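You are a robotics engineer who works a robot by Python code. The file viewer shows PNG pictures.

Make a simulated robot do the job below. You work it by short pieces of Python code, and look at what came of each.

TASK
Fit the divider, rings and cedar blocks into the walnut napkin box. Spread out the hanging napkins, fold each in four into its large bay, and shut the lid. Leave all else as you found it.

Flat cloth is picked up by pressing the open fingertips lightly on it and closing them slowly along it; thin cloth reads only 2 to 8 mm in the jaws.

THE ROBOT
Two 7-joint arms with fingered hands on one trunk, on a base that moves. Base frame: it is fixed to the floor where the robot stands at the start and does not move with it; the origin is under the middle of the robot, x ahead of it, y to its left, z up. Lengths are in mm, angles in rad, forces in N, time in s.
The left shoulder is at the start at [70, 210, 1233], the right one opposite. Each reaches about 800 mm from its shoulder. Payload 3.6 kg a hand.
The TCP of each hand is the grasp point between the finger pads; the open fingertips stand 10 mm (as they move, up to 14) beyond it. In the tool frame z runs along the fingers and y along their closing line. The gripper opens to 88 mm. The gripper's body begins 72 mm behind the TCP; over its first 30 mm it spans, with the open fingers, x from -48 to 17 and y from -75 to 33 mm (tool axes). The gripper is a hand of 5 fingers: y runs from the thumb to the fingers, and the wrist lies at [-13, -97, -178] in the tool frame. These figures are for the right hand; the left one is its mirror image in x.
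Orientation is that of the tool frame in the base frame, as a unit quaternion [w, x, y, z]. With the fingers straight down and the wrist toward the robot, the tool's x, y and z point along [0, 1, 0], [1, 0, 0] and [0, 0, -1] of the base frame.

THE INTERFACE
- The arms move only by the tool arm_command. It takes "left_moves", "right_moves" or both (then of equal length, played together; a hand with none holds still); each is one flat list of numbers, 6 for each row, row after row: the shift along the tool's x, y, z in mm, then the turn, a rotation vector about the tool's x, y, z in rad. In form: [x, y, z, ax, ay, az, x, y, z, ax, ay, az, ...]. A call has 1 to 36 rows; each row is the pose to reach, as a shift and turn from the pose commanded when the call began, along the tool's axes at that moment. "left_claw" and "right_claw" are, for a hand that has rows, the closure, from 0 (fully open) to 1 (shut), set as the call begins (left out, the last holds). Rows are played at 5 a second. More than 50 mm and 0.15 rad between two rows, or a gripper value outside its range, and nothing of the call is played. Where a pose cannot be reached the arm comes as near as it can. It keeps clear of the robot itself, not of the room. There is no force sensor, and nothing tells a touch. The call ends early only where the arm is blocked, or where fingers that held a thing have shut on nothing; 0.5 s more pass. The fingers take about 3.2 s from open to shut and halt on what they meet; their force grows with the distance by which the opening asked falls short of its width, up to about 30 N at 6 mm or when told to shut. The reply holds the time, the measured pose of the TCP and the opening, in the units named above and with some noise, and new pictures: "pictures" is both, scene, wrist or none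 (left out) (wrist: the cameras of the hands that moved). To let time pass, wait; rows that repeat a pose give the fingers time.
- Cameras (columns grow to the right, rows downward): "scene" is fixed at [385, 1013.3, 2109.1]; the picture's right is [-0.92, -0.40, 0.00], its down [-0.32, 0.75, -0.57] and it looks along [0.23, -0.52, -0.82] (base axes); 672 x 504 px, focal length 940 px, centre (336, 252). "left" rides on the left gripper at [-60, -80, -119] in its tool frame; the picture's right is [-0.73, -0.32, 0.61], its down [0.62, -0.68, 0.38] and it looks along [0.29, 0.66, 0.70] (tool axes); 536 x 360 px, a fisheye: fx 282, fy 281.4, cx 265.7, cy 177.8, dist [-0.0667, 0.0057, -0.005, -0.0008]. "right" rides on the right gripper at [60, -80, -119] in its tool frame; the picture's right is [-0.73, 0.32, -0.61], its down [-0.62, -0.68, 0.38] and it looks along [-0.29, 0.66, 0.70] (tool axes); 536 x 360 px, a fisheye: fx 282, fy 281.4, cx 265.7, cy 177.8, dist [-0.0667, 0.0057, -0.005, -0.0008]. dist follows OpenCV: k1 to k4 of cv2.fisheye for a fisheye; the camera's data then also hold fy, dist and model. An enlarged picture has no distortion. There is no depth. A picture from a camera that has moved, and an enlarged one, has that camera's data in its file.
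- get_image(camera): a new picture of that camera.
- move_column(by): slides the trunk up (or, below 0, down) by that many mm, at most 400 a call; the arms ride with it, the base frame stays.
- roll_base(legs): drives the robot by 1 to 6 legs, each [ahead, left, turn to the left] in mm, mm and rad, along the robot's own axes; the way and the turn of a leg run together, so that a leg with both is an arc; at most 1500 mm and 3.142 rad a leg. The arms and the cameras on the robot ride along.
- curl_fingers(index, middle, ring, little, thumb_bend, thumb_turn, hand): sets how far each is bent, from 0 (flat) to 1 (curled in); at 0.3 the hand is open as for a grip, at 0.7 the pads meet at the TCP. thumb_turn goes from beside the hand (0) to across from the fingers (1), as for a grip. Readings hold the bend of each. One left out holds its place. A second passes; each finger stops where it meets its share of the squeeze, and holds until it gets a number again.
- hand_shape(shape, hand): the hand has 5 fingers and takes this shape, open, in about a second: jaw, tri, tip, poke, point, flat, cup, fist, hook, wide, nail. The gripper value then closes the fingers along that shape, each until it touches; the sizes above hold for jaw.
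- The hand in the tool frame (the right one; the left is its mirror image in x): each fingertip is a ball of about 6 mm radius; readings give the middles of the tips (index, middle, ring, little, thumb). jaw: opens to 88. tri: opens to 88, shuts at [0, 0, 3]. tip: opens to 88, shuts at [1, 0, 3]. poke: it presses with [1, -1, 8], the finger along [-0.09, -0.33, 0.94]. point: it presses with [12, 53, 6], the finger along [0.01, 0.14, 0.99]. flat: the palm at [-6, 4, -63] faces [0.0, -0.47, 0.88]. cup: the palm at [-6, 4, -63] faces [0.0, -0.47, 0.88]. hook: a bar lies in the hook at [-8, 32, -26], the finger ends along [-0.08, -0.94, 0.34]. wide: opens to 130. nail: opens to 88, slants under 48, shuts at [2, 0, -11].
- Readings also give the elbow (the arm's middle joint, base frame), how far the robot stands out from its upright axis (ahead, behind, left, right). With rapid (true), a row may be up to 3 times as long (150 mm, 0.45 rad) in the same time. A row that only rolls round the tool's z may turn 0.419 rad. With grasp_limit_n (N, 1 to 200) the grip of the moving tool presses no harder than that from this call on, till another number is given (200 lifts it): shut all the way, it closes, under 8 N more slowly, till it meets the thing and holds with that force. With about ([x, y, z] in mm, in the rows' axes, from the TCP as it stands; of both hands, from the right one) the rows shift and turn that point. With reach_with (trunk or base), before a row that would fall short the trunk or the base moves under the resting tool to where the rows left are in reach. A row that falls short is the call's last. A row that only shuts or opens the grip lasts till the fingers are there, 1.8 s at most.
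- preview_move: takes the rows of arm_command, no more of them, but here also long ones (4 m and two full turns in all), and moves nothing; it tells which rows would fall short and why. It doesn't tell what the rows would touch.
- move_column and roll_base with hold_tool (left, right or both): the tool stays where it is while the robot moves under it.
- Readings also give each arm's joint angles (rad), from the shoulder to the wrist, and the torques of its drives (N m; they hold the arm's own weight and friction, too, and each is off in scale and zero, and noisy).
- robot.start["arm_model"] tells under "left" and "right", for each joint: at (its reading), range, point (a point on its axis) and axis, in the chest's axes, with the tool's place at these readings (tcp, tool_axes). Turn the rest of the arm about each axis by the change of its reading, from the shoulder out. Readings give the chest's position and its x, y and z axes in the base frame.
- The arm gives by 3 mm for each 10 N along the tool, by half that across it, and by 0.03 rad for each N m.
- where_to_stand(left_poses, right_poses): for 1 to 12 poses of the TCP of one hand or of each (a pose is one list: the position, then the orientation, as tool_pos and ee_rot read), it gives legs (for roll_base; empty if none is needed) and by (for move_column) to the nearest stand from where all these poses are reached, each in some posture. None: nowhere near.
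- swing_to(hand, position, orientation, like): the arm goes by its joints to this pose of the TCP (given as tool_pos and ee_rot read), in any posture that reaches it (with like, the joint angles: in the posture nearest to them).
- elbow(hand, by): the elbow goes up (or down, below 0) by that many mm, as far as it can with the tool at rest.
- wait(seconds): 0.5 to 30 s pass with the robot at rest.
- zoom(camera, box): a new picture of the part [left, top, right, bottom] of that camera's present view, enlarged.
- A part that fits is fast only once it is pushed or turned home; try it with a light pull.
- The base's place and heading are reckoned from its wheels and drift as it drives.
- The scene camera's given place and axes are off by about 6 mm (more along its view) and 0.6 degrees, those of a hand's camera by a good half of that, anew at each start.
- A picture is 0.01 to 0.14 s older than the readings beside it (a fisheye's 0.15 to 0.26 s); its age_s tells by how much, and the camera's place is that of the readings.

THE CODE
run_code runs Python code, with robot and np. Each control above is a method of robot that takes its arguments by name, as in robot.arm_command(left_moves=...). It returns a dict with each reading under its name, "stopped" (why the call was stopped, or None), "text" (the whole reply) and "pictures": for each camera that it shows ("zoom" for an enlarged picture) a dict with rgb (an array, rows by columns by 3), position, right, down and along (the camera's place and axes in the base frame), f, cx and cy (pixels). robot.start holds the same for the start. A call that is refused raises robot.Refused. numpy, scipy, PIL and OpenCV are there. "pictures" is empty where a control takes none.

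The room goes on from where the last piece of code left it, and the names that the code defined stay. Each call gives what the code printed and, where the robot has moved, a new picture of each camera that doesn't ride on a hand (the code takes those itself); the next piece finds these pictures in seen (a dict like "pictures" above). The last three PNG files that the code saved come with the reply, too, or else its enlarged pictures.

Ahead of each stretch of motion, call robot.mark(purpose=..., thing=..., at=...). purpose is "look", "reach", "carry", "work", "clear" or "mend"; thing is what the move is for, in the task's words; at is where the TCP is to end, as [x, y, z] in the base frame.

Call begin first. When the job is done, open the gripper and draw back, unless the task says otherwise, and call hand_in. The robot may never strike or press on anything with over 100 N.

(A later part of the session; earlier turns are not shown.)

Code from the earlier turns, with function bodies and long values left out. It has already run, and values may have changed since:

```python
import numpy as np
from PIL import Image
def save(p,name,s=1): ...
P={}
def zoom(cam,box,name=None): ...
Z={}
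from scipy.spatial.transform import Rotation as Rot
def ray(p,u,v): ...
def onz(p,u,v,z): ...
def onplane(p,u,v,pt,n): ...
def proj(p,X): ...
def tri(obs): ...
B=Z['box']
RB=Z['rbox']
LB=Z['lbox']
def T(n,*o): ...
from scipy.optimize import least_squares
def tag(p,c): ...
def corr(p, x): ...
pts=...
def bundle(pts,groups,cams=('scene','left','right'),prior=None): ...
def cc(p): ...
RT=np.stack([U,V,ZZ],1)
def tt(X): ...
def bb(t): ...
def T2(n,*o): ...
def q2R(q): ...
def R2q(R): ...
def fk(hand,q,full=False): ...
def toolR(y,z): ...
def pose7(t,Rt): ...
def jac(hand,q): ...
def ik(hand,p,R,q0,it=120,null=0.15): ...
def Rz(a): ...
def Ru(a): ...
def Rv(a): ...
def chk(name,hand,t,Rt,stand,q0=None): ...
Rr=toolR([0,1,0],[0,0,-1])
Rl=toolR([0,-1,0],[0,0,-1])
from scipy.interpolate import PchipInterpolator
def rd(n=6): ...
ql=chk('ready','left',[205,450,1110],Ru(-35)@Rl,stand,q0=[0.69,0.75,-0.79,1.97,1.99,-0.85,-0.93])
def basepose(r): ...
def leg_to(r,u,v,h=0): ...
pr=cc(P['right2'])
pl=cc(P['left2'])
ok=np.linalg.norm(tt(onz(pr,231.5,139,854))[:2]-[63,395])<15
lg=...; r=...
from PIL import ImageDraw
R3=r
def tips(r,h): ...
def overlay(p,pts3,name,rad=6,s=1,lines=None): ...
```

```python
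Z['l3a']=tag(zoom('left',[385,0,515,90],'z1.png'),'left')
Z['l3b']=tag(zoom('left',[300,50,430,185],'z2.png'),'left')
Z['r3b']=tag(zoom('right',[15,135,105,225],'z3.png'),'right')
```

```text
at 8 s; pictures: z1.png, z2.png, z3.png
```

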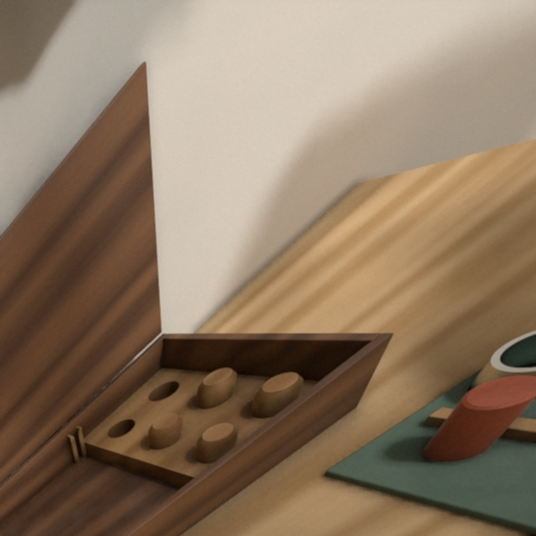

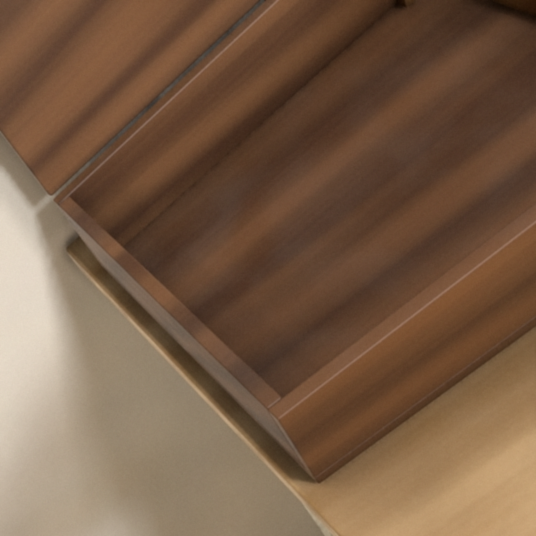

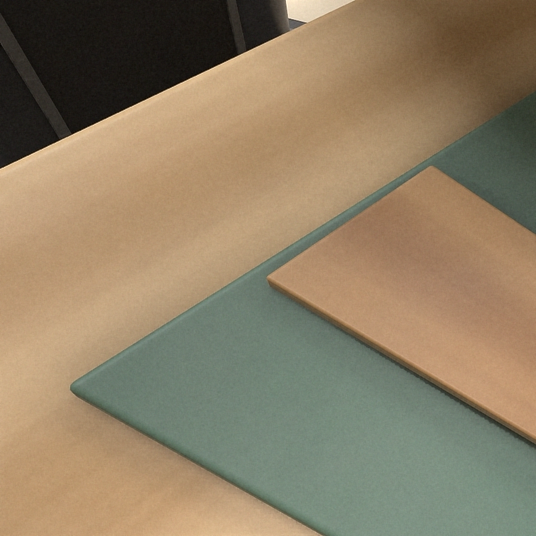

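```python
# every picture gets a pose id and a stand id
def sid(p,pose,stand): p['pose']=pose; p['stand']=stand; return p
for k in ['lbox','b','lmat','lmat2','lbase','lnap','lleft']: sid(Z[k],'l0',0)
for k in ['c','rbox','rnap']: sid(Z[k],'r0',0)
sid(P['left'],'l0',0); sid(P['right'],'r0',0); sid(P['r1'],'r1',0)
for k in ['under','base','rfar']: sid(Z[k],'r1',0)
sid(P['left2'],'l2',1); sid(P['right2'],'r2',1); sid(P['left3'],'l3',2); sid(P['right3'],'r3',2)
for k in ['r3a','r3f','r3b']: sid(Z[k],'r3',2)
for k in ['l3a','l3b']: sid(Z[k],'l3',2)
def add(n,*o): pts.setdefault(n,[]).extend(o)
r1,r2,r3,l2,l3=P['r1'],P['right2'],P['right3'],P['left2'],P['left3']
pts['boxNR']=[o for o in pts['boxNR'] if o[0] is not B]
add('matNR',(r1,271.5,81),(r2,118,303),(Z['r3b'],70,386))
add('matNL',(r1,290.5,33),(r2,231.5,139))
add('matFL',(l2,467,48.5),(Z['r3a'],482,333),(Z['l3a'],326,472))
add('matFR',(r3,207.5,356.5))
add('lidR',(r1,480,122.5),(Z['l3a'],145,62),(Z['rfar'],257,476))
add('lidL',(Z['rfar'],205,400),(r3,484.5,127))
add('divNL',(r2,171,232),(Z['r3b'],432,166)); add('divNR',(r2,145,273.5),(Z['r3b'],267,278)); add('divFL',(Z['r3f'],196,333))
add('ring1',(Z['r3a'],411,430)); add('ring2',(r2,252,241.5),(Z['r3a'],180.5,269)); add('ring3',(r2,285.5,201.5),(Z['r3a'],305,198.5)); add('ring4',(r2,247.5,168),(Z['r3a'],197,103))
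add('ced1',(Z['r3a'],343,315.5))
add('tabNL',(Z['lbase'],52,348),(r2,267.5,43),(l2,464,271),(l3,494.5,336),(r3,227.5,8))
add('boxNR',(Z['l3a'],392,333)); add('boxFR',(Z['l3a'],162,334))
add('boxNL',(Z['lleft'],255,218),(Z['l3b'],274,416),(r3,356.5,91)); add('boxFL',(Z['l3b'],57,202),(RB,18,149))
add('tabbox2',(Z['l3b'],319,482),(Z['lleft'],303,221))
add('hole1',(Z['l3a'],164,391)); add('hole2',(Z['l3a'],121,428)); add('peg1',(Z['l3a'],220,377)); add('peg2',(Z['l3a'],283,382)); add('peg4',(Z['l3a'],219,432)); add('peg3',(Z['l3a'],168,421))
groups=[['matFR','matFL','matNL','matNR'],['ring1','ring2','ring3','ring4'],['ced1','ced2'],['boxNR','boxFR','boxNL','boxFL'],['peg1','peg2','peg3','peg4'],['hole1','hole2'],['tabNR','tabFR','tabbox','tabNL','tabbox2'],['stkA','stkB','stkC'],['lidR','lidL']]
T3=tips(R3,'right')
fixed=[(Z['r3f'],285,84,T3[0],'own'),(Z['r3f'],318,115,T3[1],'own'),(Z['r3f'],356,141,T3[2],'own')]
def drift(p,d,c):
    q=dict(p); Rm=Rot.from_rotvec([0,0,d[2]]).as_matrix()
    q['position']=Rm@(np.array(p['position'])-c)+c+[d[0],d[1],0]
    for k in ['right','down','along']: q[k]=Rm@np.array(p[k])
    return q
SC={0:np.zeros(3),1:np.array([-25,356,0.]),2:np.array([99,378,0.])}
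def bundle2(pts,groups,fixed,X0=None):
    names=list(pts); X0=np.array([tri(pts[n])[0] for n in names])
    poses=sorted({p['pose'] for n in names for p,u,v in pts[n] if p['cam']!='scene'})
    stands=sorted({p['stand'] for n in names for p,u,v in pts[n] if p['cam']!='scene'}-{0})
    sig=[('scene',np.array([4,4,8,.007,.007,.007])),('left',np.array([2,2,3,.004,.004,.004])),('right',np.array([2,2,3,.004,.004,.004]))]
    sig+=[(k,np.array([.8,.8,.8,.003,.003,.003])) for k in poses]+[(k,np.array([8,8,.01])) for k in stands]
    idx={};i=0
    for k,s_ in sig: idx[k]=(i,i+len(s_),s_); i+=len(s_)
    n0=i
    def par(x): return {k:x[a:b]*s_ for k,(a,b,s_) in idx.items()}
    def cam(p,C):
        if p['cam']=='scene': return corr(p,C['scene'])
        q=corr(p,C[p['cam']]+C[p['pose']])
        return drift(q,C[p['stand']],SC[p['stand']]) if p['stand'] else q
    def res(x):
        C=par(x); Xs=x[n0:].reshape(-1,3); r=list(x[:n0]); cache={}
        for n,Xn in zip(names,Xs):
            for p,u,v in pts[n]:
                if id(p) not in cache: cache[id(p)]=cam(p,C)
                r+=list((proj(cache[id(p)],Xn)[0]-[u,v])/(0.8 if p['f']<500 else 1.5))
        for p,u,v,Xf,kind in fixed:
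            r+=list((proj(corr(p,C[p['cam']]),Xf)[0]-[u,v])/3)
        for g in groups:
            z=np.array([Xs[names.index(n),2] for n in g]); r+=list((z-z.mean())/0.3)
        return np.array(r)
    s=least_squares(res,np.r_[np.zeros(n0),X0.ravel()],loss='soft_l1',max_nfev=40)
    C=par(s.x); return C,dict(zip(names,s.x[n0:].reshape(-1,3))),(lambda p:cam(p,C))
C2,X2,cam2=bundle2(pts,groups,fixed)
for c in C2: print(c,C2[c][:3] if len(C2[c])==6 else C2[c][:2],np.degrees(C2[c][3:] if len(C2[c])==6 else C2[c][2:]).round(2).tolist())
for n in X2: print(n,tt(X2[n]),[round(float(np.linalg.norm(proj(cam2(p),X2[n])[0]-[u,v])),1) for p,u,v in pts[n]])
```

```text
scene [ 1.6  0.5 -2.7] [0.39, 0.1, -0.47]
left [-6.  -1.6  4.9] [0.3, -0.08, 0.0]
right [-1.2  0.3 -1.2] [0.11, 0.11, -0.41]
l0 [-0. -0.  0.] [-0.01, 0.05, 0.06]
l2 [-0.1 -0.1  0.1] [0.02, -0.05, -0.04]
l3 [-0.2 -0.   0. ] [0.11, -0.04, -0.01]
r0 [-0.3  0.2  0.3] [-0.01, 0.08, -0.01]
r1 [0.  0.1 0. ] [-0.03, -0.02, -0.04]
r2 [-0.2 -0.1  0. ] [0.03, -0.03, -0.02]
r3 [ 0.1 -0.2 -0.5] [0.08, 0.0, -0.05]
1 [-0.8 -0.2] [-0.18]
2 [-3.3 -1.2] [-0.33]
matFR [286.1 139.  854.6] [1.6, 0.7, 0.4, 0.1]
matFL [296.  388.1 854.5] [1.8, 1.1, 0.2, 0.8, 0.4]
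matNL [ 67.2 396.4 854.7] [0.7, 0.5, 0.6, 0.9]
matNR [ 57.  148.  854.6] [0.6, 1.2, 0.4, 0.3, 0.7]
divFR [270.4 184.6 875.3] [0.2, 0.3, 0.3]
divFL [271.4 235.9 874.6] [0.5, 1.1, 0.6, 3.6]
divNL [ 65.1 238.6 862.3] [0.6, 0.7, 0.6, 0.0, 1.4]
divNR [ 64.3 187.6 861.9] [0.4, 0.3, 0.2, 0.6]
ring1 [262.5 280.2 883.8] [0.7, 1.0, 0.6, 1.0]
ring2 [138.6 274.3 883.8] [0.5, 0.2, 1.7, 0.3, 1.4]
ring3 [159.1 348.8 883.8] [0.6, 0.1, 0.8, 0.4, 0.7]
ring4 [ 94.8 349.7 883.8] [0.5, 0.5, 1.2, 0.7]
ced1 [200.4 289.8 907.1] [0.9, 0.4, 0.3, 0.9]
ced2 [245.7 345.3 907.1] [0.5, 0.6, 0.5]
stkA [278.5 320.  865.9] [1.0, 0.5]
stkB [213.9 322.1 866. ] [0.5, 0.2]
stkC [214.3 331.5 865.9] [0.7, 0.4]
boxNR [341.3 308.7 918.9] [6.3, 3.4, 1.6]
boxFR [563.2 311.1 918.8] [1.5, 1.2, 0.5, 1.2]
tabbox [339.1 311.7 847. ] [0.6, 0.3]
peg1 [445.1 351.7 906.3] [2.2, 2.8, 3.1, 0.5]
peg2 [380.7 352.3 906.5] [1.4, 2.3, 0.8, 0.8]
peg3 [444.7 416.  906.4] [2.9, 2.0, 0.4]
peg4 [381.6 416.4 906.4] [0.3, 1.6, 0.7, 0.4]
hole1 [516.2 352.1 879.4] [1.3, 1.3, 0.2, 0.5]
hole2 [516.5 416.1 879.4] [1.1, 0.5, 1.0]
tabNR [  4.    1.5 847. ] [1.1, 1.0, 1.2]
tabFR [602.8   2.1 847. ] [0.6, 0.3, 0.6]
npL [ 497.   166.4 1259.8] [0.2, 0.1]
lidR [ 589.3  309.4 1145.3] [0.9, 0.5, 0.7, 0.1, 0.6]
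lidL [ 585.6  689.9 1145.3] [0.0, 0.1]
tabNL [  5.8 701.4 847. ] [0.6, 0.4, 0.2, 0.5, 0.2]
boxNL [340.2 693.1 918.9] [0.9, 2.2, 0.5]
boxFL [564.6 689.7 918.8] [5.7, 0.6]
tabbox2 [339.  691.7 847. ] [0.0, 0.1]
at 8 s; pictures: none, as the robot has not moved
```

```python
Z['l3f']=sid(tag(zoom('left',[196,130,336,335]),'left'),'l3',2)
TL3=tips(R3,'left')
overlay(Z['l3f'],TL3,'z1.png')
overlay(corr(Z['l3f'],C2['left']),TL3,'z2.png')
overlay(corr(Z['r3f'],C2['right']),T3,'z3.png')
print(proj(Z['l3f'],TL3),proj(Z['r3f'],T3))
```

```text
[[238.   89.4]
 [206.7 118.6]
 [165.8 144.8]
 [ 98.7 157.7]
 [371.6 450. ]] [[284.9  84.9]
 [313.2 112. ]
 [354.7 140.8]
 [422.9 151.8]
 [153.6 442.9]]
at 8 s; pictures: z1.png, z2.png, z3.png
```

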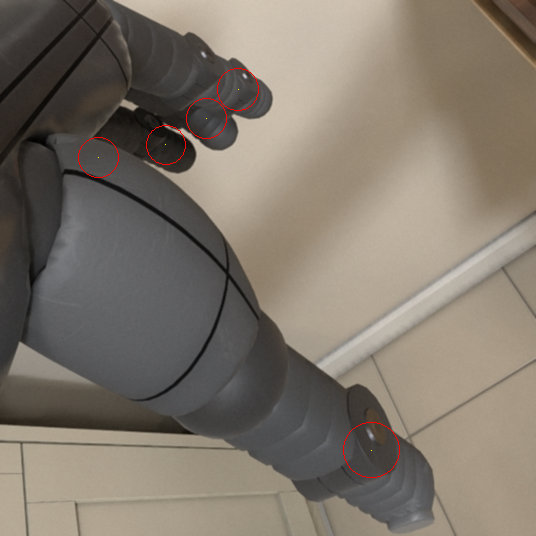

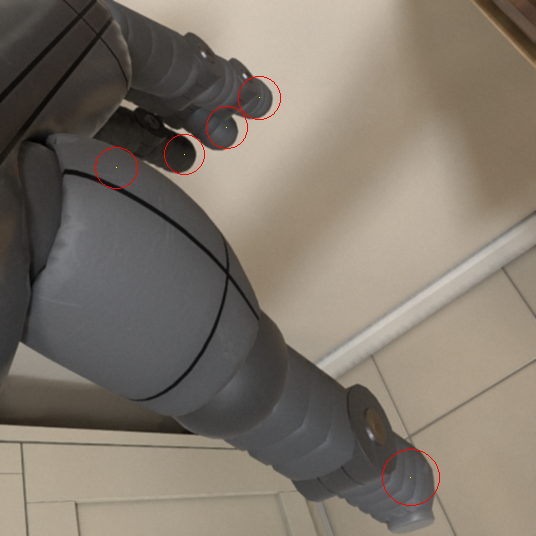

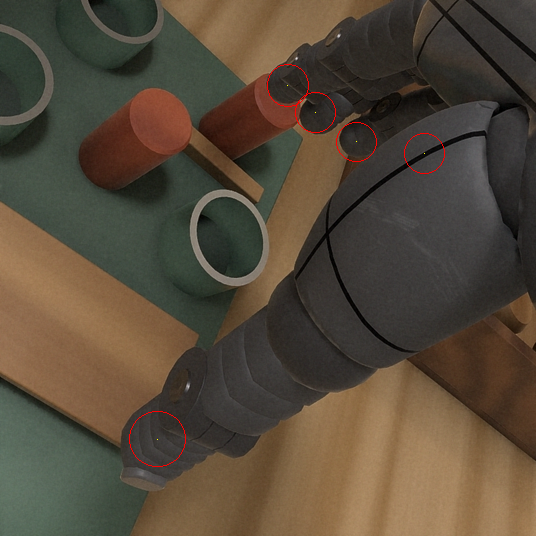

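```python
fixed+= [(Z['l3f'],252,98,TL3[0],'own'),(Z['l3f'],218,130,TL3[1],'own'),(Z['l3f'],176,153,TL3[2],'own')]
pts['boxNR']=[o for o in pts['boxNR'] if o[0] is not LB]+[(B,622,147)]
pts['boxFL']=[o for o in pts['boxFL'] if o[0] is not Z['l3b']]
del pts['boxFL']; groups[3].remove('boxFL')
C2,X2,cam2=bundle2(pts,groups,fixed)
for c in ['scene','left','right',1,2]: print(c,C2[c][:3] if len(C2[c])==6 else C2[c][:2],np.degrees(C2[c][3:] if len(C2[c])==6 else C2[c][2:]).round(2).tolist())
CAL={c:C2[c].copy() for c in ['scene','left','right']}
d=X2['tabFR']-X2['tabNR']; TH=np.arctan2(d[1],d[0]); print(np.degrees(TH))
O0=np.r_[X2['tabNR'][:2],0]; RT0=Rot.from_rotvec([0,0,TH]).as_matrix()
def t0(Xx): return (np.array(Xx,float)-O0)@RT0
LM={n:t0(X2[n]) for n in X2}
for n in X2: print(n,LM[n],[round(float(np.linalg.norm(proj(cam2(p),X2[n])[0]-[u,v])),1) for p,u,v in pts[n]])
# odometry frame -> table frame at this stand
dd=C2[2]; Rm=Rot.from_rotvec([0,0,dd[2]]).as_matrix(); c_=SC[2]
O=Rm.T@(O0-c_-[dd[0],dd[1],0])+c_; RT=Rm.T@RT0
def TC(p,loc=None):
    "calibrated camera in the table frame"
    q=corr(p,CAL[p['cam']]); o,Rq=(O0,RT0) if p['cam']=='scene' else (loc or p.get('loc') or (O,RT))
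    q['position']=(q['position']-o)@Rq
    for k in ['right','down','along']: q[k]=q[k]@Rq
    return q
overlay(TC(Z['s3h']),[tt(a) for a in T3],'z1.png')
sl=TC(Z['slot']); sl2=TC(Z['slot2']); zf=LM['tabNR'][2]+8
b2=onz(sl,268,478,zf); b1=onz(sl,301,373,zf); b3=onz(sl,203,467,zf); b4=onz(sl,283,430,zf)
top=onplane(sl,217,305,b2,[0,1,0]); zt=top[2]
print(b1,b2,b3,b4,top)
print('   tops',[onz(sl,u,v,zt) for u,v in [(201,139),(261,148),(254,174),(193,163),(160,265),(226,276),(217,305),(152,293)]])
print('   near',[onz(sl2,u,v,zt) for u,v in [(265,234),(258,261),(239,365),(231,393)]])
print('walls far',[onz(sl,u,v,919) for u,v in [(208,2),(46,500),(148,2)]],'near',[onz(sl2,u,v,919) for u,v in [(381,2),(273,500),(445,2),(339,500)]])
```

```text
scene [2.1 0.  0.9] [0.39, 0.13, -0.54]
left [-3.8 -1.7  5.1] [0.3, -0.07, -0.07]
right [-1.2  0.4 -0.9] [0.11, 0.1, -0.47]
1 [-1.  -1.3] [-0.16]
2 [-4.  -2.3] [-0.29]
11.787874665849085
matFR [281.4 137.  855.1] [1.6, 0.7, 0.4, 0.1]
matFL [291.2 385.3 854.9] [1.6, 1.2, 0.2, 0.8, 0.6]
matNL [ 63.1 393.7 855.1] [0.7, 0.5, 0.6, 0.8]
matNR [ 52.9 146.1 855. ] [0.7, 1.1, 0.5, 0.3, 0.8]
divFR [265.7 182.5 875.7] [0.2, 0.3, 0.3]
divFL [266.8 233.6 875. ] [0.4, 0.9, 0.7, 3.9]
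divNL [ 61.1 236.5 862.9] [0.6, 0.7, 0.5, 0.0, 1.4]
divNR [ 60.2 185.6 862.4] [0.4, 0.3, 0.2, 0.6]
ring1 [257.8 277.8 884.1] [0.7, 1.0, 0.6, 0.9]
ring2 [134.3 271.9 884.1] [0.7, 0.2, 1.8, 0.4, 1.4]
ring3 [154.7 346.2 884.1] [0.7, 0.2, 0.8, 0.4, 0.7]
ring4 [ 90.7 347.2 884.1] [0.5, 0.5, 1.2, 0.7]
ced1 [196.  287.4 907.2] [0.8, 0.4, 0.4, 0.7]
ced2 [241.1 342.7 907.3] [0.6, 0.4, 0.4]
stkA [273.8 317.4 866.2] [0.8, 0.5]
stkB [209.4 319.6 866.2] [0.5, 0.3]
stkC [209.9 329.  866.2] [0.8, 0.5]
boxNR [334.1 307.6 919.2] [6.1, 0.3, 4.9]
boxFR [557.9 308.5 919.1] [1.4, 1.3, 0.8, 0.9]
tabbox [334.5 309.1 847.2] [0.6, 0.3]
peg1 [439.9 348.9 906.3] [2.9, 2.4, 2.9, 0.6]
peg2 [375.8 349.5 906.5] [1.9, 2.7, 0.6, 0.9]
peg3 [439.5 413.  906.4] [3.7, 1.7, 0.6]
peg4 [376.7 413.5 906.3] [0.5, 1.9, 0.5, 0.1]
hole1 [511.1 349.2 879.3] [1.1, 1.4, 0.3, 0.3]
hole2 [511.4 413.1 879.3] [1.0, 0.6, 0.7]
tabNR [  0.    0.  847.1] [1.1, 0.8, 1.3]
tabFR [597.4  -0.  847.1] [0.4, 0.5, 0.6]
npL [ 492.2  164.4 1259.2] [0.3, 0.2]
lidR [ 583.9  306.7 1144.6] [0.8, 0.6, 0.7, 0.2, 0.5]
lidL [ 582.8  690.  1144.6] [0.1, 0.1]
tabNL [  2.  697.7 847.2] [0.6, 0.3, 0.2, 0.4, 0.2]
boxNL [334.8 689.3 919.1] [0.7, 1.3, 0.3]
tabbox2 [333.8 688.  847.1] [0.4, 0.3]
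[542.1 453.4 855.1] [542.1 466.5 855.1] [549.9 466.8 855.1] [542.1 460.5 855.1] [541.8 466.5 906.5]
   tops [array([549.4, 447.8, 906.5]), array([542.5, 447.4, 906.5]), array([542.3, 450.6, 906.5]), array([549.4, 450.8, 906.5]), array([549.5, 463.3, 906.5]), array([541.8, 463. , 906.5]), array([541.8, 466.5, 906.5]), array([549.3, 466.6, 906.5])]
   near [array([347.4, 448.2, 906.5]), array([347.5, 451.4, 906.5]), array([347.1, 463.6, 906.5]), array([347.3, 466.9, 906.5])]
walls far [array([550.4, 436.7, 919. ]), array([550.5, 496.7, 919. ]), array([557. , 438.1, 919. ])] near [array([339.4, 423.9, 919. ]), array([339.3, 482.3, 919. ]), array([332.4, 422.4, 919. ]), array([332.3, 480.8, 919. ])]
at 8 s; pictures: z1.png
```

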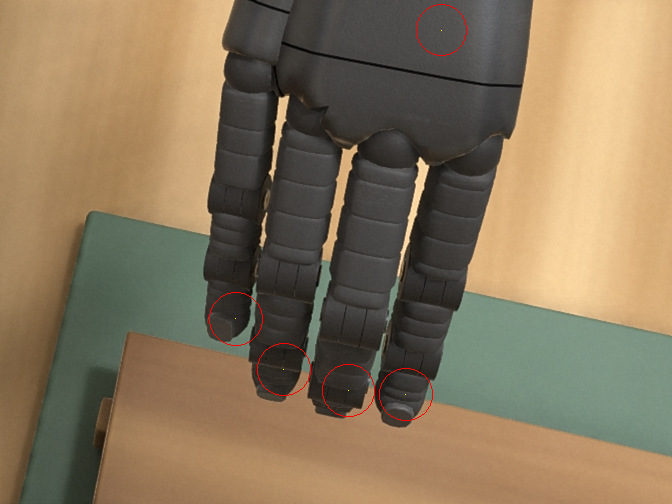

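```python
CMD={}
def meas(r,h): return tt(r[h+'_tool_pos']),RT.T@q2R(r[h+'_ee_rot'])
def sync(r,hs=('left','right'),a=1.0):
    for h in hs:
        p,R=meas(r,h)
        if a>=1 or h not in CMD: CMD[h]=(p,R)
        else:
            p0,R0=CMD[h]; CMD[h]=(p0+a*(p-p0),Rot.from_rotvec(a*Rot.from_matrix(R@R0.T).as_rotvec()).as_matrix()@R0)
def ang(A,B_): return np.linalg.norm(Rot.from_matrix(A.T@B_).as_rotvec())
def plan(W,v=200,w=0.6,ease=True,slow=None,start=None):
    "W: {hand:[(p,R),...]} -> {hand:[(p,R) per row]}"
    hs=list(W); N=len(W[hs[0]]); full={}
    for h in hs:
        L_=[(start or CMD)[h]]
        for p,R in W[h]: L_.append((np.array(p,float) if p is not None else L_[-1][0],R if R is not None else L_[-1][1]))
        full[h]=L_
    d=[]
    for i in range(N):
        vv=v[i] if hasattr(v,'__len__') else v
        d.append(max(1e-3,max(max(np.linalg.norm(full[h][i+1][0]-full[h][i][0])/vv,ang(full[h][i][1],full[h][i+1][1])/w) for h in hs)))
    k=np.r_[0,np.cumsum(d)]; F={}
    for h in hs:
        Q=[Rot.from_matrix(R).as_quat() for p,R in full[h]]
        for i in range(1,len(Q)):
            if Q[i]@Q[i-1]<0: Q[i]=-Q[i]
        F[h]=PchipInterpolator(k,np.hstack([np.array([p for p,R in full[h]]),np.array(Q)]))
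    Tt=k[-1]; ta=min(0.5,Tt) if ease else 0.0
    n=max(1,int(np.ceil((Tt+ta)*5)))
    while True:
        t=np.arange(1,n+1)/n*(Tt+ta)
        if ta>0: s=np.where(t<ta,t**2/(2*ta),np.where(t>Tt,Tt-(Tt+ta-t)**2/(2*ta),t-ta/2))
        else: s=t
        out={};ok=True
        for h in hs:
            y=F[h](np.clip(s,0,Tt)); out[h]=[(a[:3],Rot.from_quat(a[3:]).as_matrix()) for a in y]
            pr=[full[h][0]]+out[h]
            if any(np.linalg.norm(b[0]-a[0])>48 or ang(a[1],b[1])>0.145 for a,b in zip(pr[:-1],pr[1:])): ok=False
        if ok: return out
        n+=1
def rows(h,L_):
    p0,R0=CMD[h]; o=[]
    for p,R in L_: o+=[float(a) for a in R0.T@(p-p0)]+[float(a) for a in Rot.from_matrix(R0.T@R).as_rotvec()]
    return o
def show(r,hs=('left','right')):
    print('t',r['time_s'],'stopped:',r['stopped'],'chest z',r['chest position'][2])
    for h in hs:
        p,R=meas(r,h); p0,R0=CMD[h]
        print(' ',h,p,'off',p-p0,np.degrees(Rot.from_matrix(R@R0.T).as_rotvec()),'w',r[h+'_gripper_width'],'q',np.round(r[h+'_joint angles'],2).tolist())
def play(PL,claw={},hold=0,a=0.4,**kw):
    global r
    hs=list(PL); PL={h:PL[h]+[PL[h][-1]]*hold for h in hs}; n=len(PL[hs[0]]); m=int(np.ceil(n/36)); step=int(np.ceil(n/m))
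    for i in range(0,n,step):
        args=dict(kw)
        for h in hs:
            args[h+'_moves']=rows(h,PL[h][i:i+step])
            if i==0 and claw.get(h) is not None: args[h+'_claw']=float(claw[h])
        r=robot.arm_command(**args)
        for h in hs: CMD[h]=PL[h][i:i+step][-1]
        if r['stopped']:
            show(r,hs); print(r['text'][:600]); sync(r,hs); return r
    show(r,hs)
    if a: sync(r,hs,a)
    return r
def go(left=None,right=None,lc=None,rc=None,v=200,w=0.6,hold=0,a=0.4,ease=True,**kw):
    W={h:x for h,x in (('left',left),('right',right)) if x is not None}
    return play(plan(W,v,w,ease),{'left':lc,'right':rc},hold,a,**kw)
def prev(left=None,right=None,v=200,w=0.6):
    W={h:x for h,x in (('left',left),('right',right)) if x is not None}
    PL=plan(W,v,w); n=len(PL[list(PL)[0]]); sel=np.unique(np.linspace(0,n-1,min(n,36)).round().astype(int))
    g=robot.preview_move(**{h+'_moves':rows(h,[PL[h][i] for i in sel]) for h in PL}); print(n,'rows:',g['text'])
def claw(wd): return float(np.clip(1-wd/88,0,1))
def mark(purpose,thing,t): robot.mark(purpose=purpose,thing=thing,at=[float(a) for a in bb(t)])
def ttips(r,h): return np.array([tt(a) for a in tips(r,h)])
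def pic(c,name=None,s=2):
    p=tag(robot.get_image(camera=c)['pictures'][c],c); p['loc']=(O.copy(),RT.copy())
    if name: save(p,name,s)
    return TC(p)|{'raw':p}
def zm(c,box,name=None):
    p=tag(zoom(c,[int(a) for a in box],name),c); p['loc']=(O.copy(),RT.copy()); return TC(p)|{'raw':p}
def zat(c,Xp,half,name=None):
    "zoom round a table point"
    p=pic(c); u,v=proj(p,Xp)[0]; H,W_=p['rgb'].shape[:2]; hx=half*(4/3 if c=='scene' else 1)
    u=np.clip(u,hx,W_-hx); v=np.clip(v,half,H-half)
    return zm(c,[u-hx,v-half,u+hx,v+half],name)
r=R3; sync(r)
Rdiv=Rz(-0.84)@Rv(-3.56)@Rr
print(CMD['right'][0])
mark('reach','divider',[213,209,872])
go(right=[([211,209,912],Rdiv)],rc=claw(66),v=120)
print(r['right_fingertips'])
zr=zat('right',[213,209,880],85); overlay(zr,ttips(r,'right'),'z1.png',lines=[[LM[k] for k in ['divFR','divFL','divNL','divNR','divFR']]])
zs=zat('scene',[213,215,880],45); overlay(zs,ttips(r,'right'),'z2.png')
```

```text
[205.2 208.7 999.4]
t 9.9 stopped: None chest z 1233.2
  right [210.  209.4 912.2] off [-1.   0.4  0.2] [-0.  -0.1  0. ] w 65.6 q [1.01, 1.12, -1.44, 2.17, 1.49, -0.82, -0.66]
[[4.2, 39.3, 3.1], [-8.8, 38.9, 2.8], [-23.4, 39.9, -0.2], [-35.3, 40.4, -12.6], [-0.3, -39.7, 3.1]]
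at 10 s; pictures: scene, z1.png, z2.png
```

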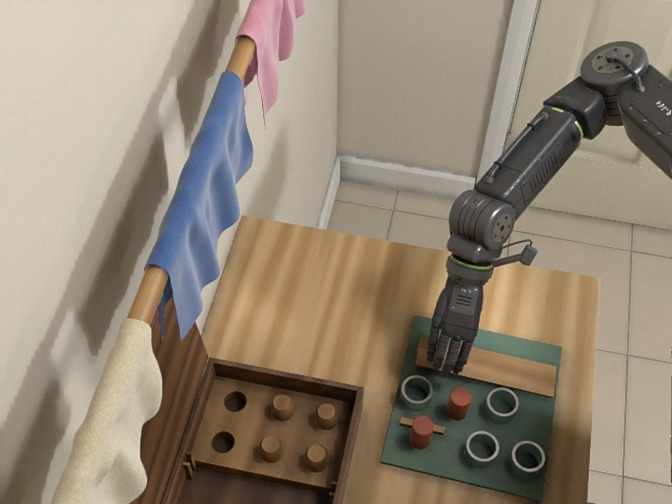

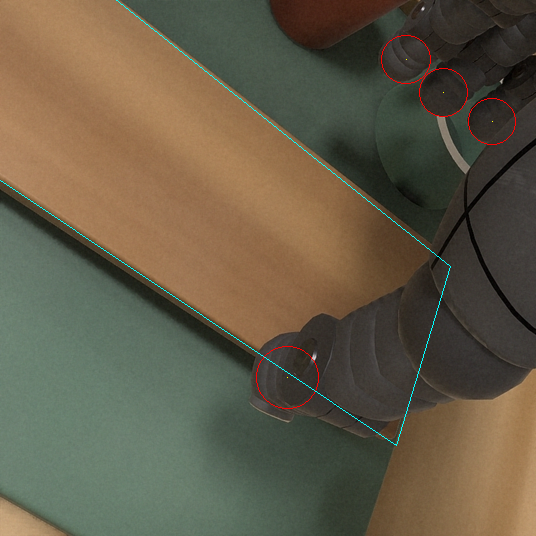

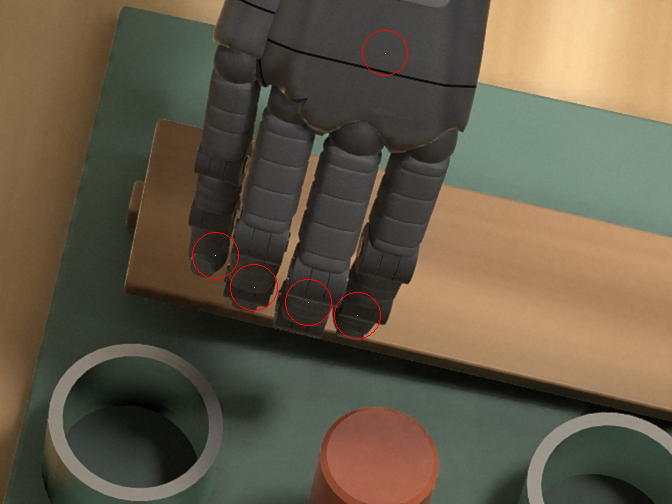

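```python
go(right=[([209,208.6,871],Rdiv)],rc=claw(60),v=70)
go(right=[(None,None)],rc=1.0,grasp_limit_n=15,a=0)
print(r['right_fingertips'],r['right_bend'])
zr=zat('right',[209,209,871],70); overlay(zr,ttips(r,'right'),'z1.png')
zs=zat('scene',[209,215,875],45); overlay(zs,ttips(r,'right'),'z2.png')
```

```text
t 11.5 stopped: None chest z 1233.2
  right [208.4 208.1 871.5] off [-0.6 -0.5  0.5] [-0.  -0.1  0. ] w 58.5 q [0.94, 1.08, -1.48, 2.09, 1.44, -0.75, -0.72]
t 12.9 stopped: None chest z 1233.2
  right [208.5 208.  871.4] off [-0.3 -0.4  0.2] [-0.  -0.1  0. ] w 45.1 q [0.94, 1.08, -1.48, 2.09, 1.44, -0.75, -0.72]
[[5.8, 30.6, 3.0], [-8.3, 30.5, 2.7], [-21.9, 29.9, 0.1], [-34.9, 26.8, -10.0], [1.4, -28.9, 3.3]] [0.48, 0.48, 0.48, 0.53, 0.52, 1.0]
at 13 s; pictures: scene, z1.png, z2.png
```

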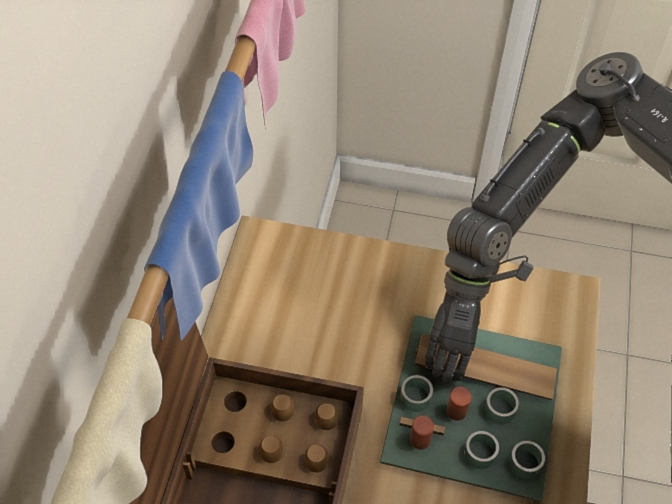

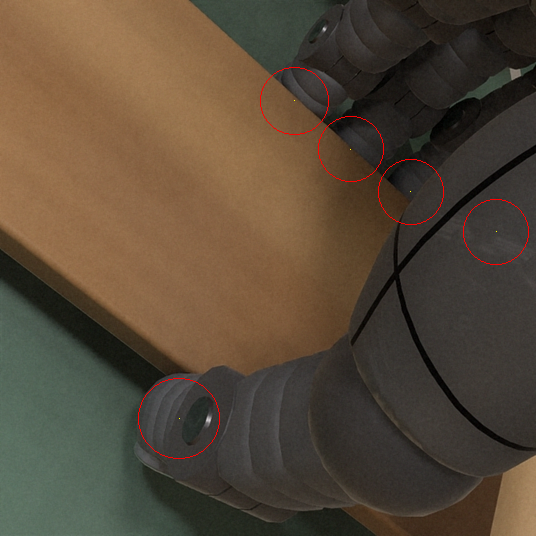

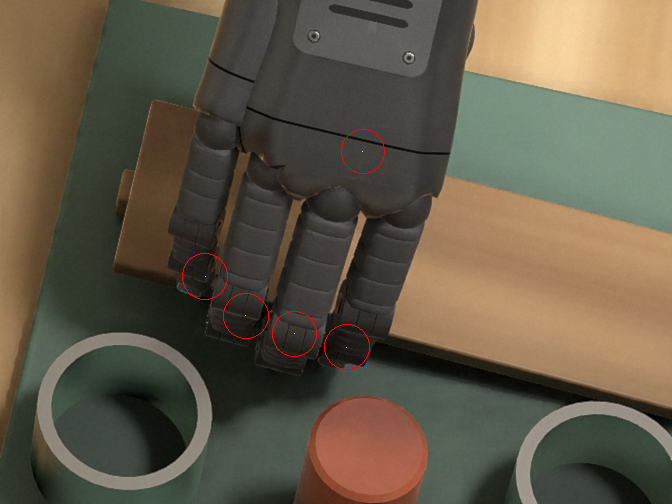

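```python
stand=(-150,350,0,1233)
Rgive=Ru(55)@Rr
chk('give','right',[330,370,1015],Rgive,stand,q0=r['right_joint angles'])
ql=chk('take','left',[248,378,1027],Ru(-35)@Rl,stand,q0=ql)
mark('carry','divider',[330,370,1015])
go(right=[([209,208.6,915],Rdiv)],v=70,a=0)
print(r['right_fingertips'])
zr=pic('right','z1.png')
zs=zat('scene',[170,215,910],70,'z2.png')
```

```text
give          right  err   0.0 margin 0.43 q [0.57, 0.44, -0.67, 1.55, 2.17, -0.98, -1.37] elbow [241.0, -328.0, 1006.0]
take          left   err   0.0 margin 0.47 q [0.64, 0.84, -0.82, 2.04, 1.94, -0.83, -0.93] elbow [216.0, 422.0, 1069.0]
t 14.7 stopped: None chest z 1232.4
  right [208.7 208.1 915.2] off [-0.3 -0.5  0.2] [-0.  -0.2  0. ] w 44.0 q [1.04, 1.13, -1.46, 2.18, 1.49, -0.82, -0.66]
[[5.8, 30.6, 3.0], [-8.3, 30.5, 2.7], [-21.9, 29.9, 0.1], [-34.9, 26.8, -10.0], [0.4, -28.5, 3.0]]
at 15 s; pictures: scene, z1.png, z2.png
```

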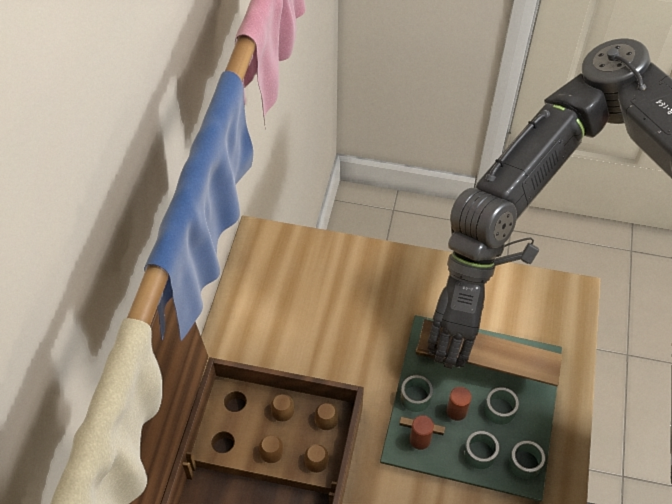

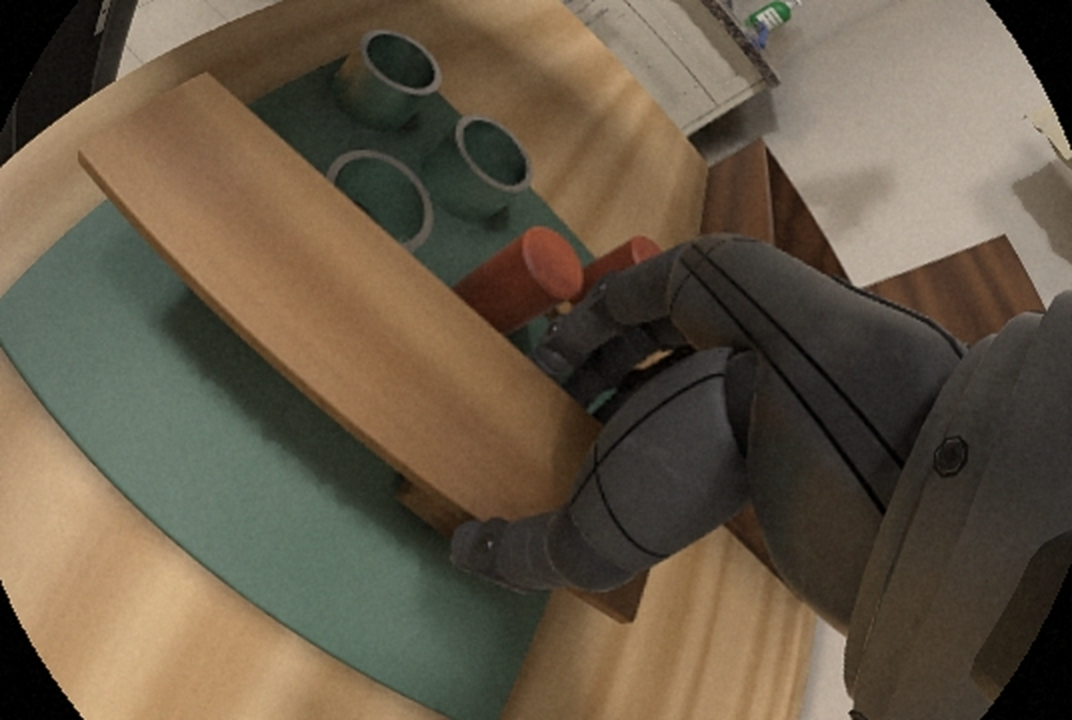

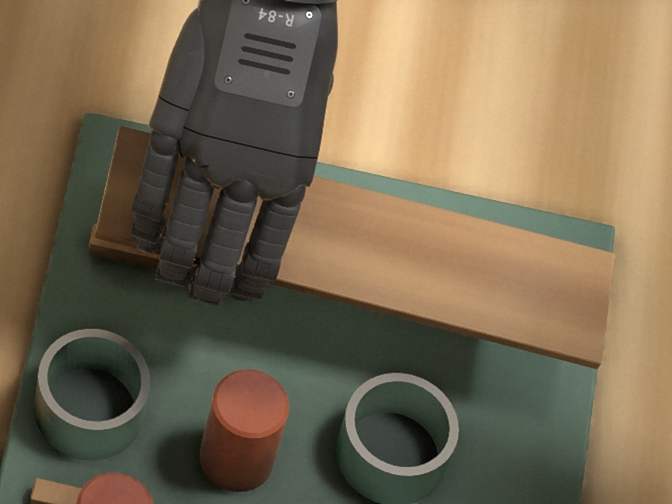

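```python
go(right=[([240,250,985],Ru(15)@Rr),([330,370,1015],Rgive)],v=160,w=0.5)
print(r['right_fingertips'])
Rtake=Ru(-35)@Rl
zL=Rtake[:,2]
pre=np.array([248,370,1015.])-zL*85
qpre=chk('pre','left',pre,Rtake,stand,q0=ql)
mark('reach','divider',pre)
r=robot.swing_to(hand='left',position=[float(a) for a in bb(pre)],orientation=R2q(RT@Rtake),like=[float(a) for a in qpre])
CMD['left']=(pre,Rtake); show(r)
pl=pic('left','z1.png'); pr=pic('right','z2.png')
zs=zat('scene',[290,370,1015],90,'z3.png')
```

```text
t 17.9 stopped: None chest z 1233.6
  right [ 329.1  370.2 1015.8] off [-0.9  0.2  0.8] [ 0.2  0.  -0. ] w 44.7 q [0.73, 0.56, -0.94, 1.52, 2.47, -0.86, -1.54]
[[4.3, 30.3, 2.7], [-10.8, 29.9, 2.6], [-23.6, 30.0, 1.2], [-34.9, 26.8, -10.0], [1.8, -28.2, 2.9]]
pre           left   err   0.0 margin 0.42 q [0.7, 0.96, -0.72, 2.09, 2.09, -0.91, -0.9] elbow [208.0, 449.0, 1103.0]
t 21.9 stopped: None chest z 1232.5
  left [ 248.3  418.7 1084.3] off [ 0.3 -0.1 -0.3] [ 0.   0.  -0.2] w 87.8 q [0.79, 1.0, -0.82, 2.08, 2.15, -0.87, -0.93]
  right [ 329.2  369.7 1015.8] off [-0.5 -0.4  0.5] [ 0.2  0.1 -0.1] w 44.4 q [0.74, 0.57, -0.96, 1.53, 2.49, -0.84, -1.55]
at 22 s; pictures: scene, z1.png, z2.png, z3.png
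```

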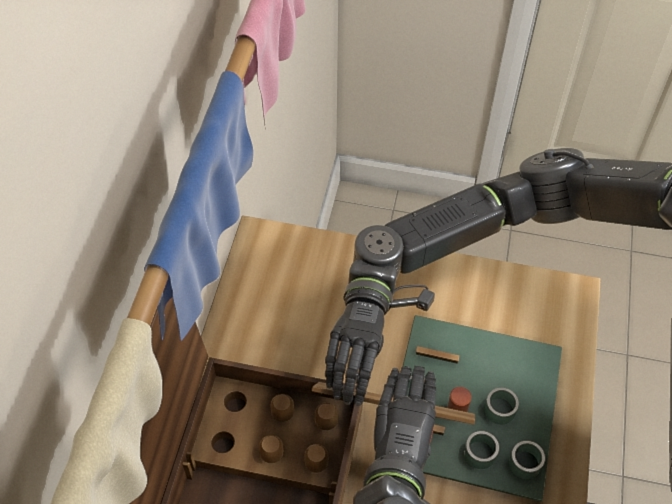

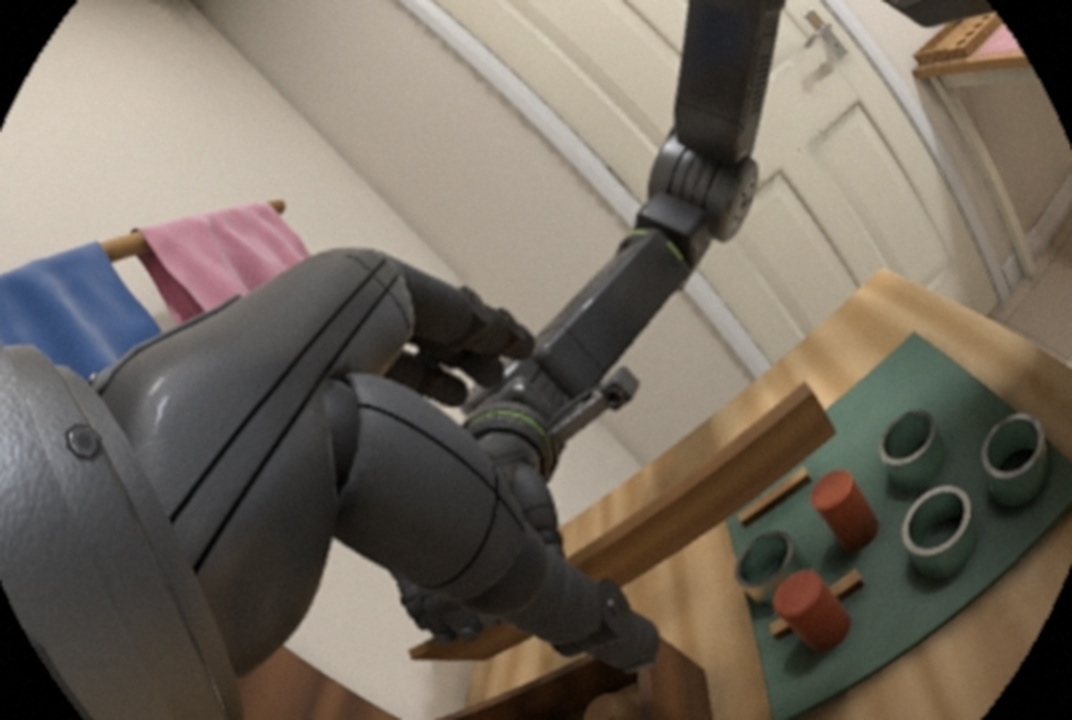

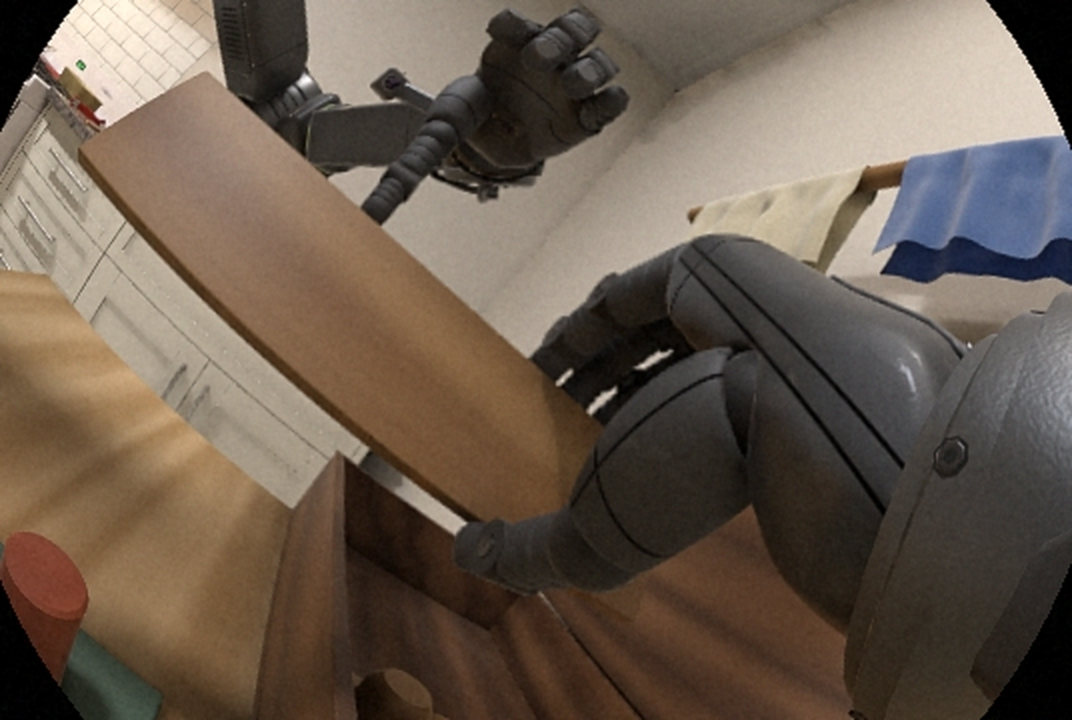

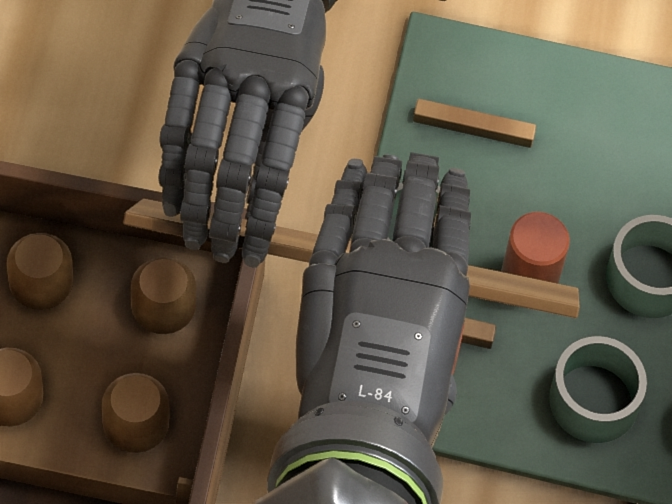

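```python
za=zm('left',[370,165,450,245],'z1.png')
zb=zm('right',[25,15,125,115],'z2.png')
zc=zm('scene',[305,365,485,500],'z3.png')
```

```text
at 22 s; pictures: z1.png, z2.png, z3.png
```

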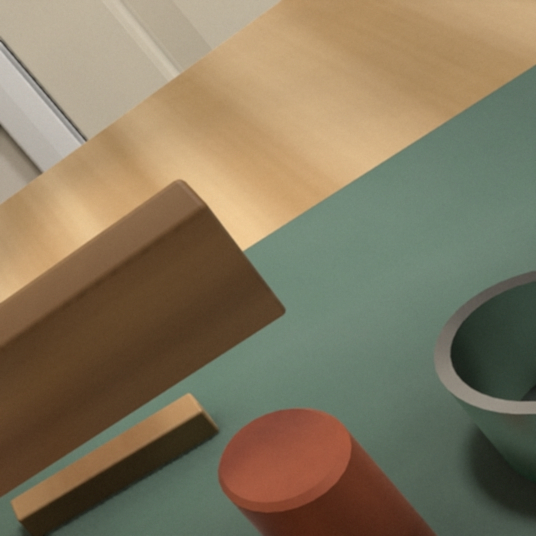

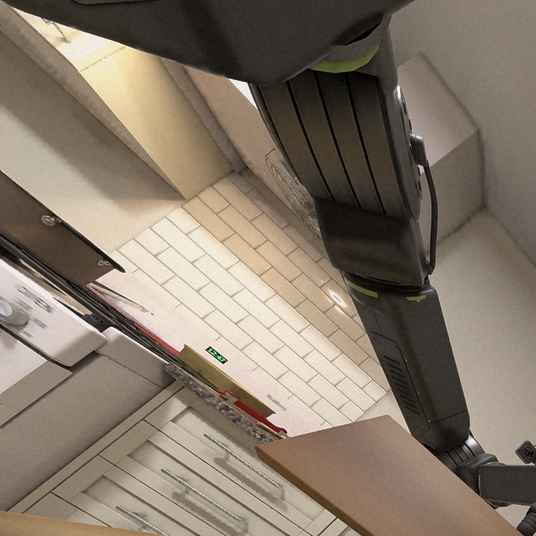

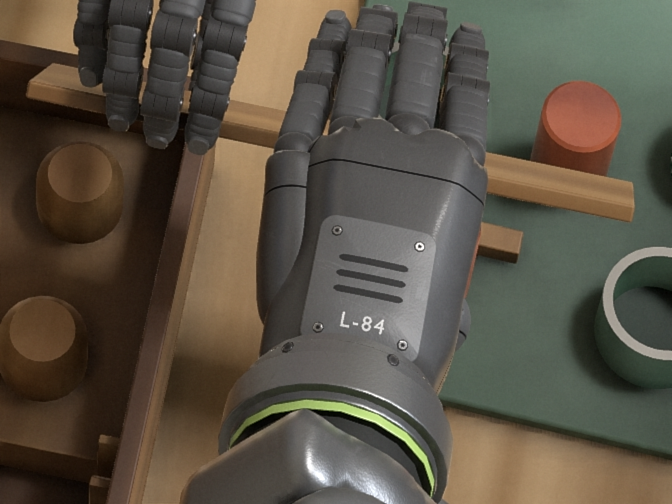

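```python
def fitbox(obs,p0,R0,dims,free=True):
    def mk(x): return p0+x[:3],R0@Rot.from_rotvec(x[3:6]/100).as_matrix(),dims+(x[6:9] if free else 0)
    def res(x):
        p,R,d=mk(x); o=[]
        for cam,u,v,s in obs:
            Xc=p+R@(np.array(s)*d/2); dist=np.linalg.norm(Xc-cam['position'])
            o+=list((proj(cam,Xc)[0]-[u,v])*dist/cam['f'])
        return np.r_[o,x[6:9]*0.2]
    s=least_squares(res,np.zeros(9)); print('res mm',np.round(s.fun[:-3],1).tolist()); return mk(s.x)
obs=[(za,180,179,(1,1,-1)),(za,205,204,(1,1,1)),(za,286,311,(1,-1,1)),(zb,255,446,(1,-1,-1)),(zb,388,414,(1,1,-1)),(zb,258,457,(1,-1,1)),
(zc,632,182,(1,-1,-1)),(zc,634,202,(1,1,-1)),(zc,632,222,(1,1,1)),(zc,53,63,(-1,-1,-1)),(zc,29,79,(-1,1,-1)),(zc,26,97,(-1,1,1))]
pp,Rp,dims=fitbox(obs,CMD['right'][0]+[-45,0,0],Rgive,np.array([207,51,6.]))
print(pp,dims,np.degrees(Rot.from_matrix(Rgive.T@Rp).as_rotvec()),Rgive.T@(pp-CMD['right'][0]))
```

```text
res mm [-0.6, -0.1, -0.1, 0.7, -0.3, -0.3, -0.2, 0.0, 0.2, 0.5, 0.4, 0.9, 1.7, -0.4, 1.1, 0.5, 0.8, -0.7, 0.0, 0.0, -0.0, 0.4, 0.0, -0.3]
[ 282.8  369.9 1015.3] [207.8  50.9   5.5] [-0.2 -0.3  1.9] [46.8 -0.1 -0.2]
at 22 s; pictures: none, as the robot has not moved
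```

```python
Rtk=toolR(-Rp[:,2],-Rp[:,1]); ptk=pp+Rp@[36,14.5,0]
print(ptk,np.degrees(Rot.from_matrix(Rtake.T@Rtk).as_rotvec()))
mark('reach','divider',ptk)
go(left=[(ptk-Rtk[:,2]*35,Rtk),(ptk,Rtk)],lc=claw(30),v=55)
print(r['left_fingertips'])
TL=ttips(r,'left'); print('tips in plate frame',(TL-pp)@Rp)
zb=zat('right',ptk,70); overlay(zb,TL,'z1.png')
za=zat('left',ptk,90); overlay(za,TL,'z2.png')
```

```text
[ 247.4  379.  1028.1] [ 0.2 -1.9  0.3]
t 24.1 stopped: None chest z 1232.5
  left [ 247.7  379.4 1027.9] off [ 0.3  0.4 -0.2] [0.3 0.  0.1] w 31.7 q [0.74, 0.86, -0.92, 2.01, 2.02, -0.82, -0.96]
[[-5.5, 21.5, 3.6], [8.7, 20.9, 3.0], [22.8, 20.9, 0.0], [36.3, 22.8, -9.9], [0.7, -22.4, 1.7]]
tips in plate frame [[ 41.1  10.9 -21.1]
 [ 26.9  11.5 -20.4]
 [ 12.8  14.5 -20.4]
 [ -0.7  24.4 -22.4]
 [ 35.   13.   22.8]]
at 24 s; pictures: scene, z1.png, z2.png
```

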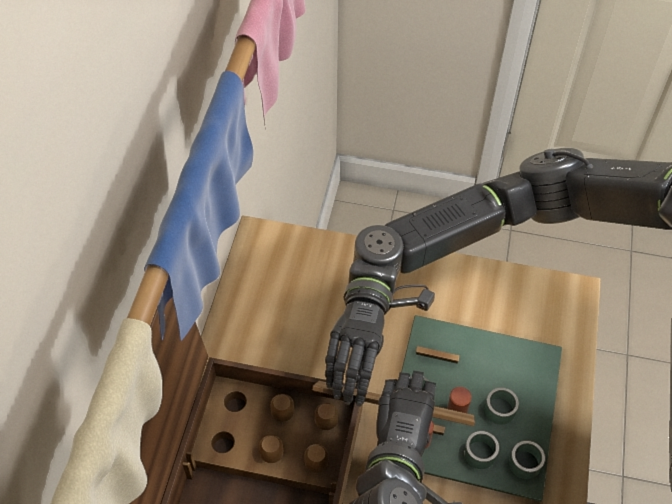

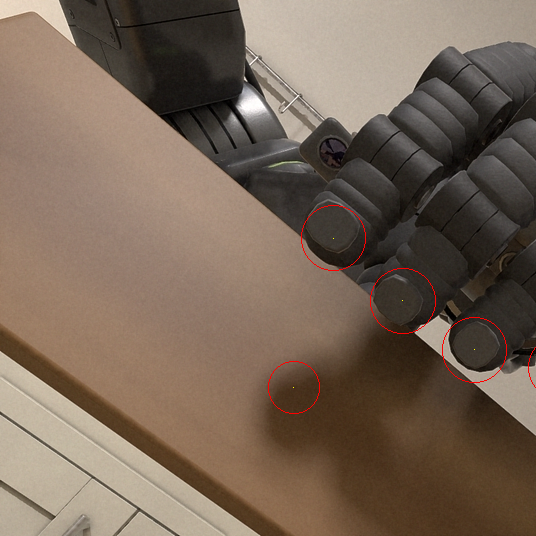

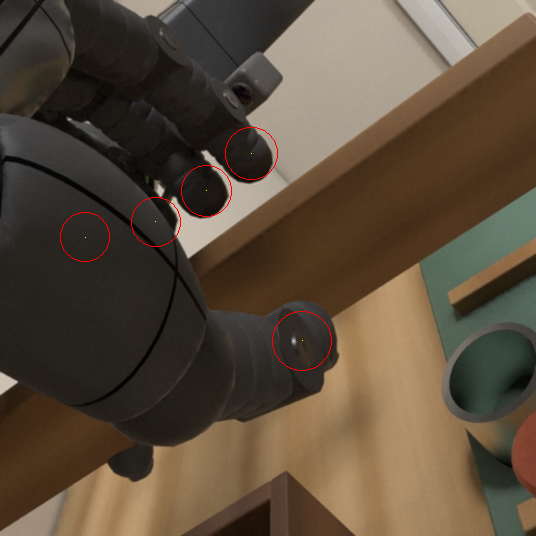

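```python
go(left=[(None,None)],lc=1.0,grasp_limit_n=20,a=0)
print(r['left_fingertips'],r['right_gripper_width'])
TL=ttips(r,'left'); print('tips in plate frame',(TL-pp)@Rp)
pic('right','z1.png'); pic('left','z2.png')
```

```text
t 26.3 stopped: None chest z 1232.5
  left [ 247.9  379.2 1028.1] off [0.4 0.1 0.1] [ 0.1 -0.2 -0.1] w 0.0 q [0.74, 0.86, -0.92, 2.01, 2.02, -0.82, -0.96]
[[-5.9, 1.9, 3.2], [8.7, 3.2, 3.2], [22.4, 2.8, 0.1], [35.9, 2.9, -9.6], [-0.7, -10.9, 1.6]] 44.0
tips in plate frame [[41.4 11.4 -1.7]
 [26.8 11.4 -3. ]
 [13.1 14.6 -2.7]
 [-0.4 24.3 -2.8]
 [36.2 13.1 11.1]]
at 26 s; pictures: scene, z1.png, z2.png
```

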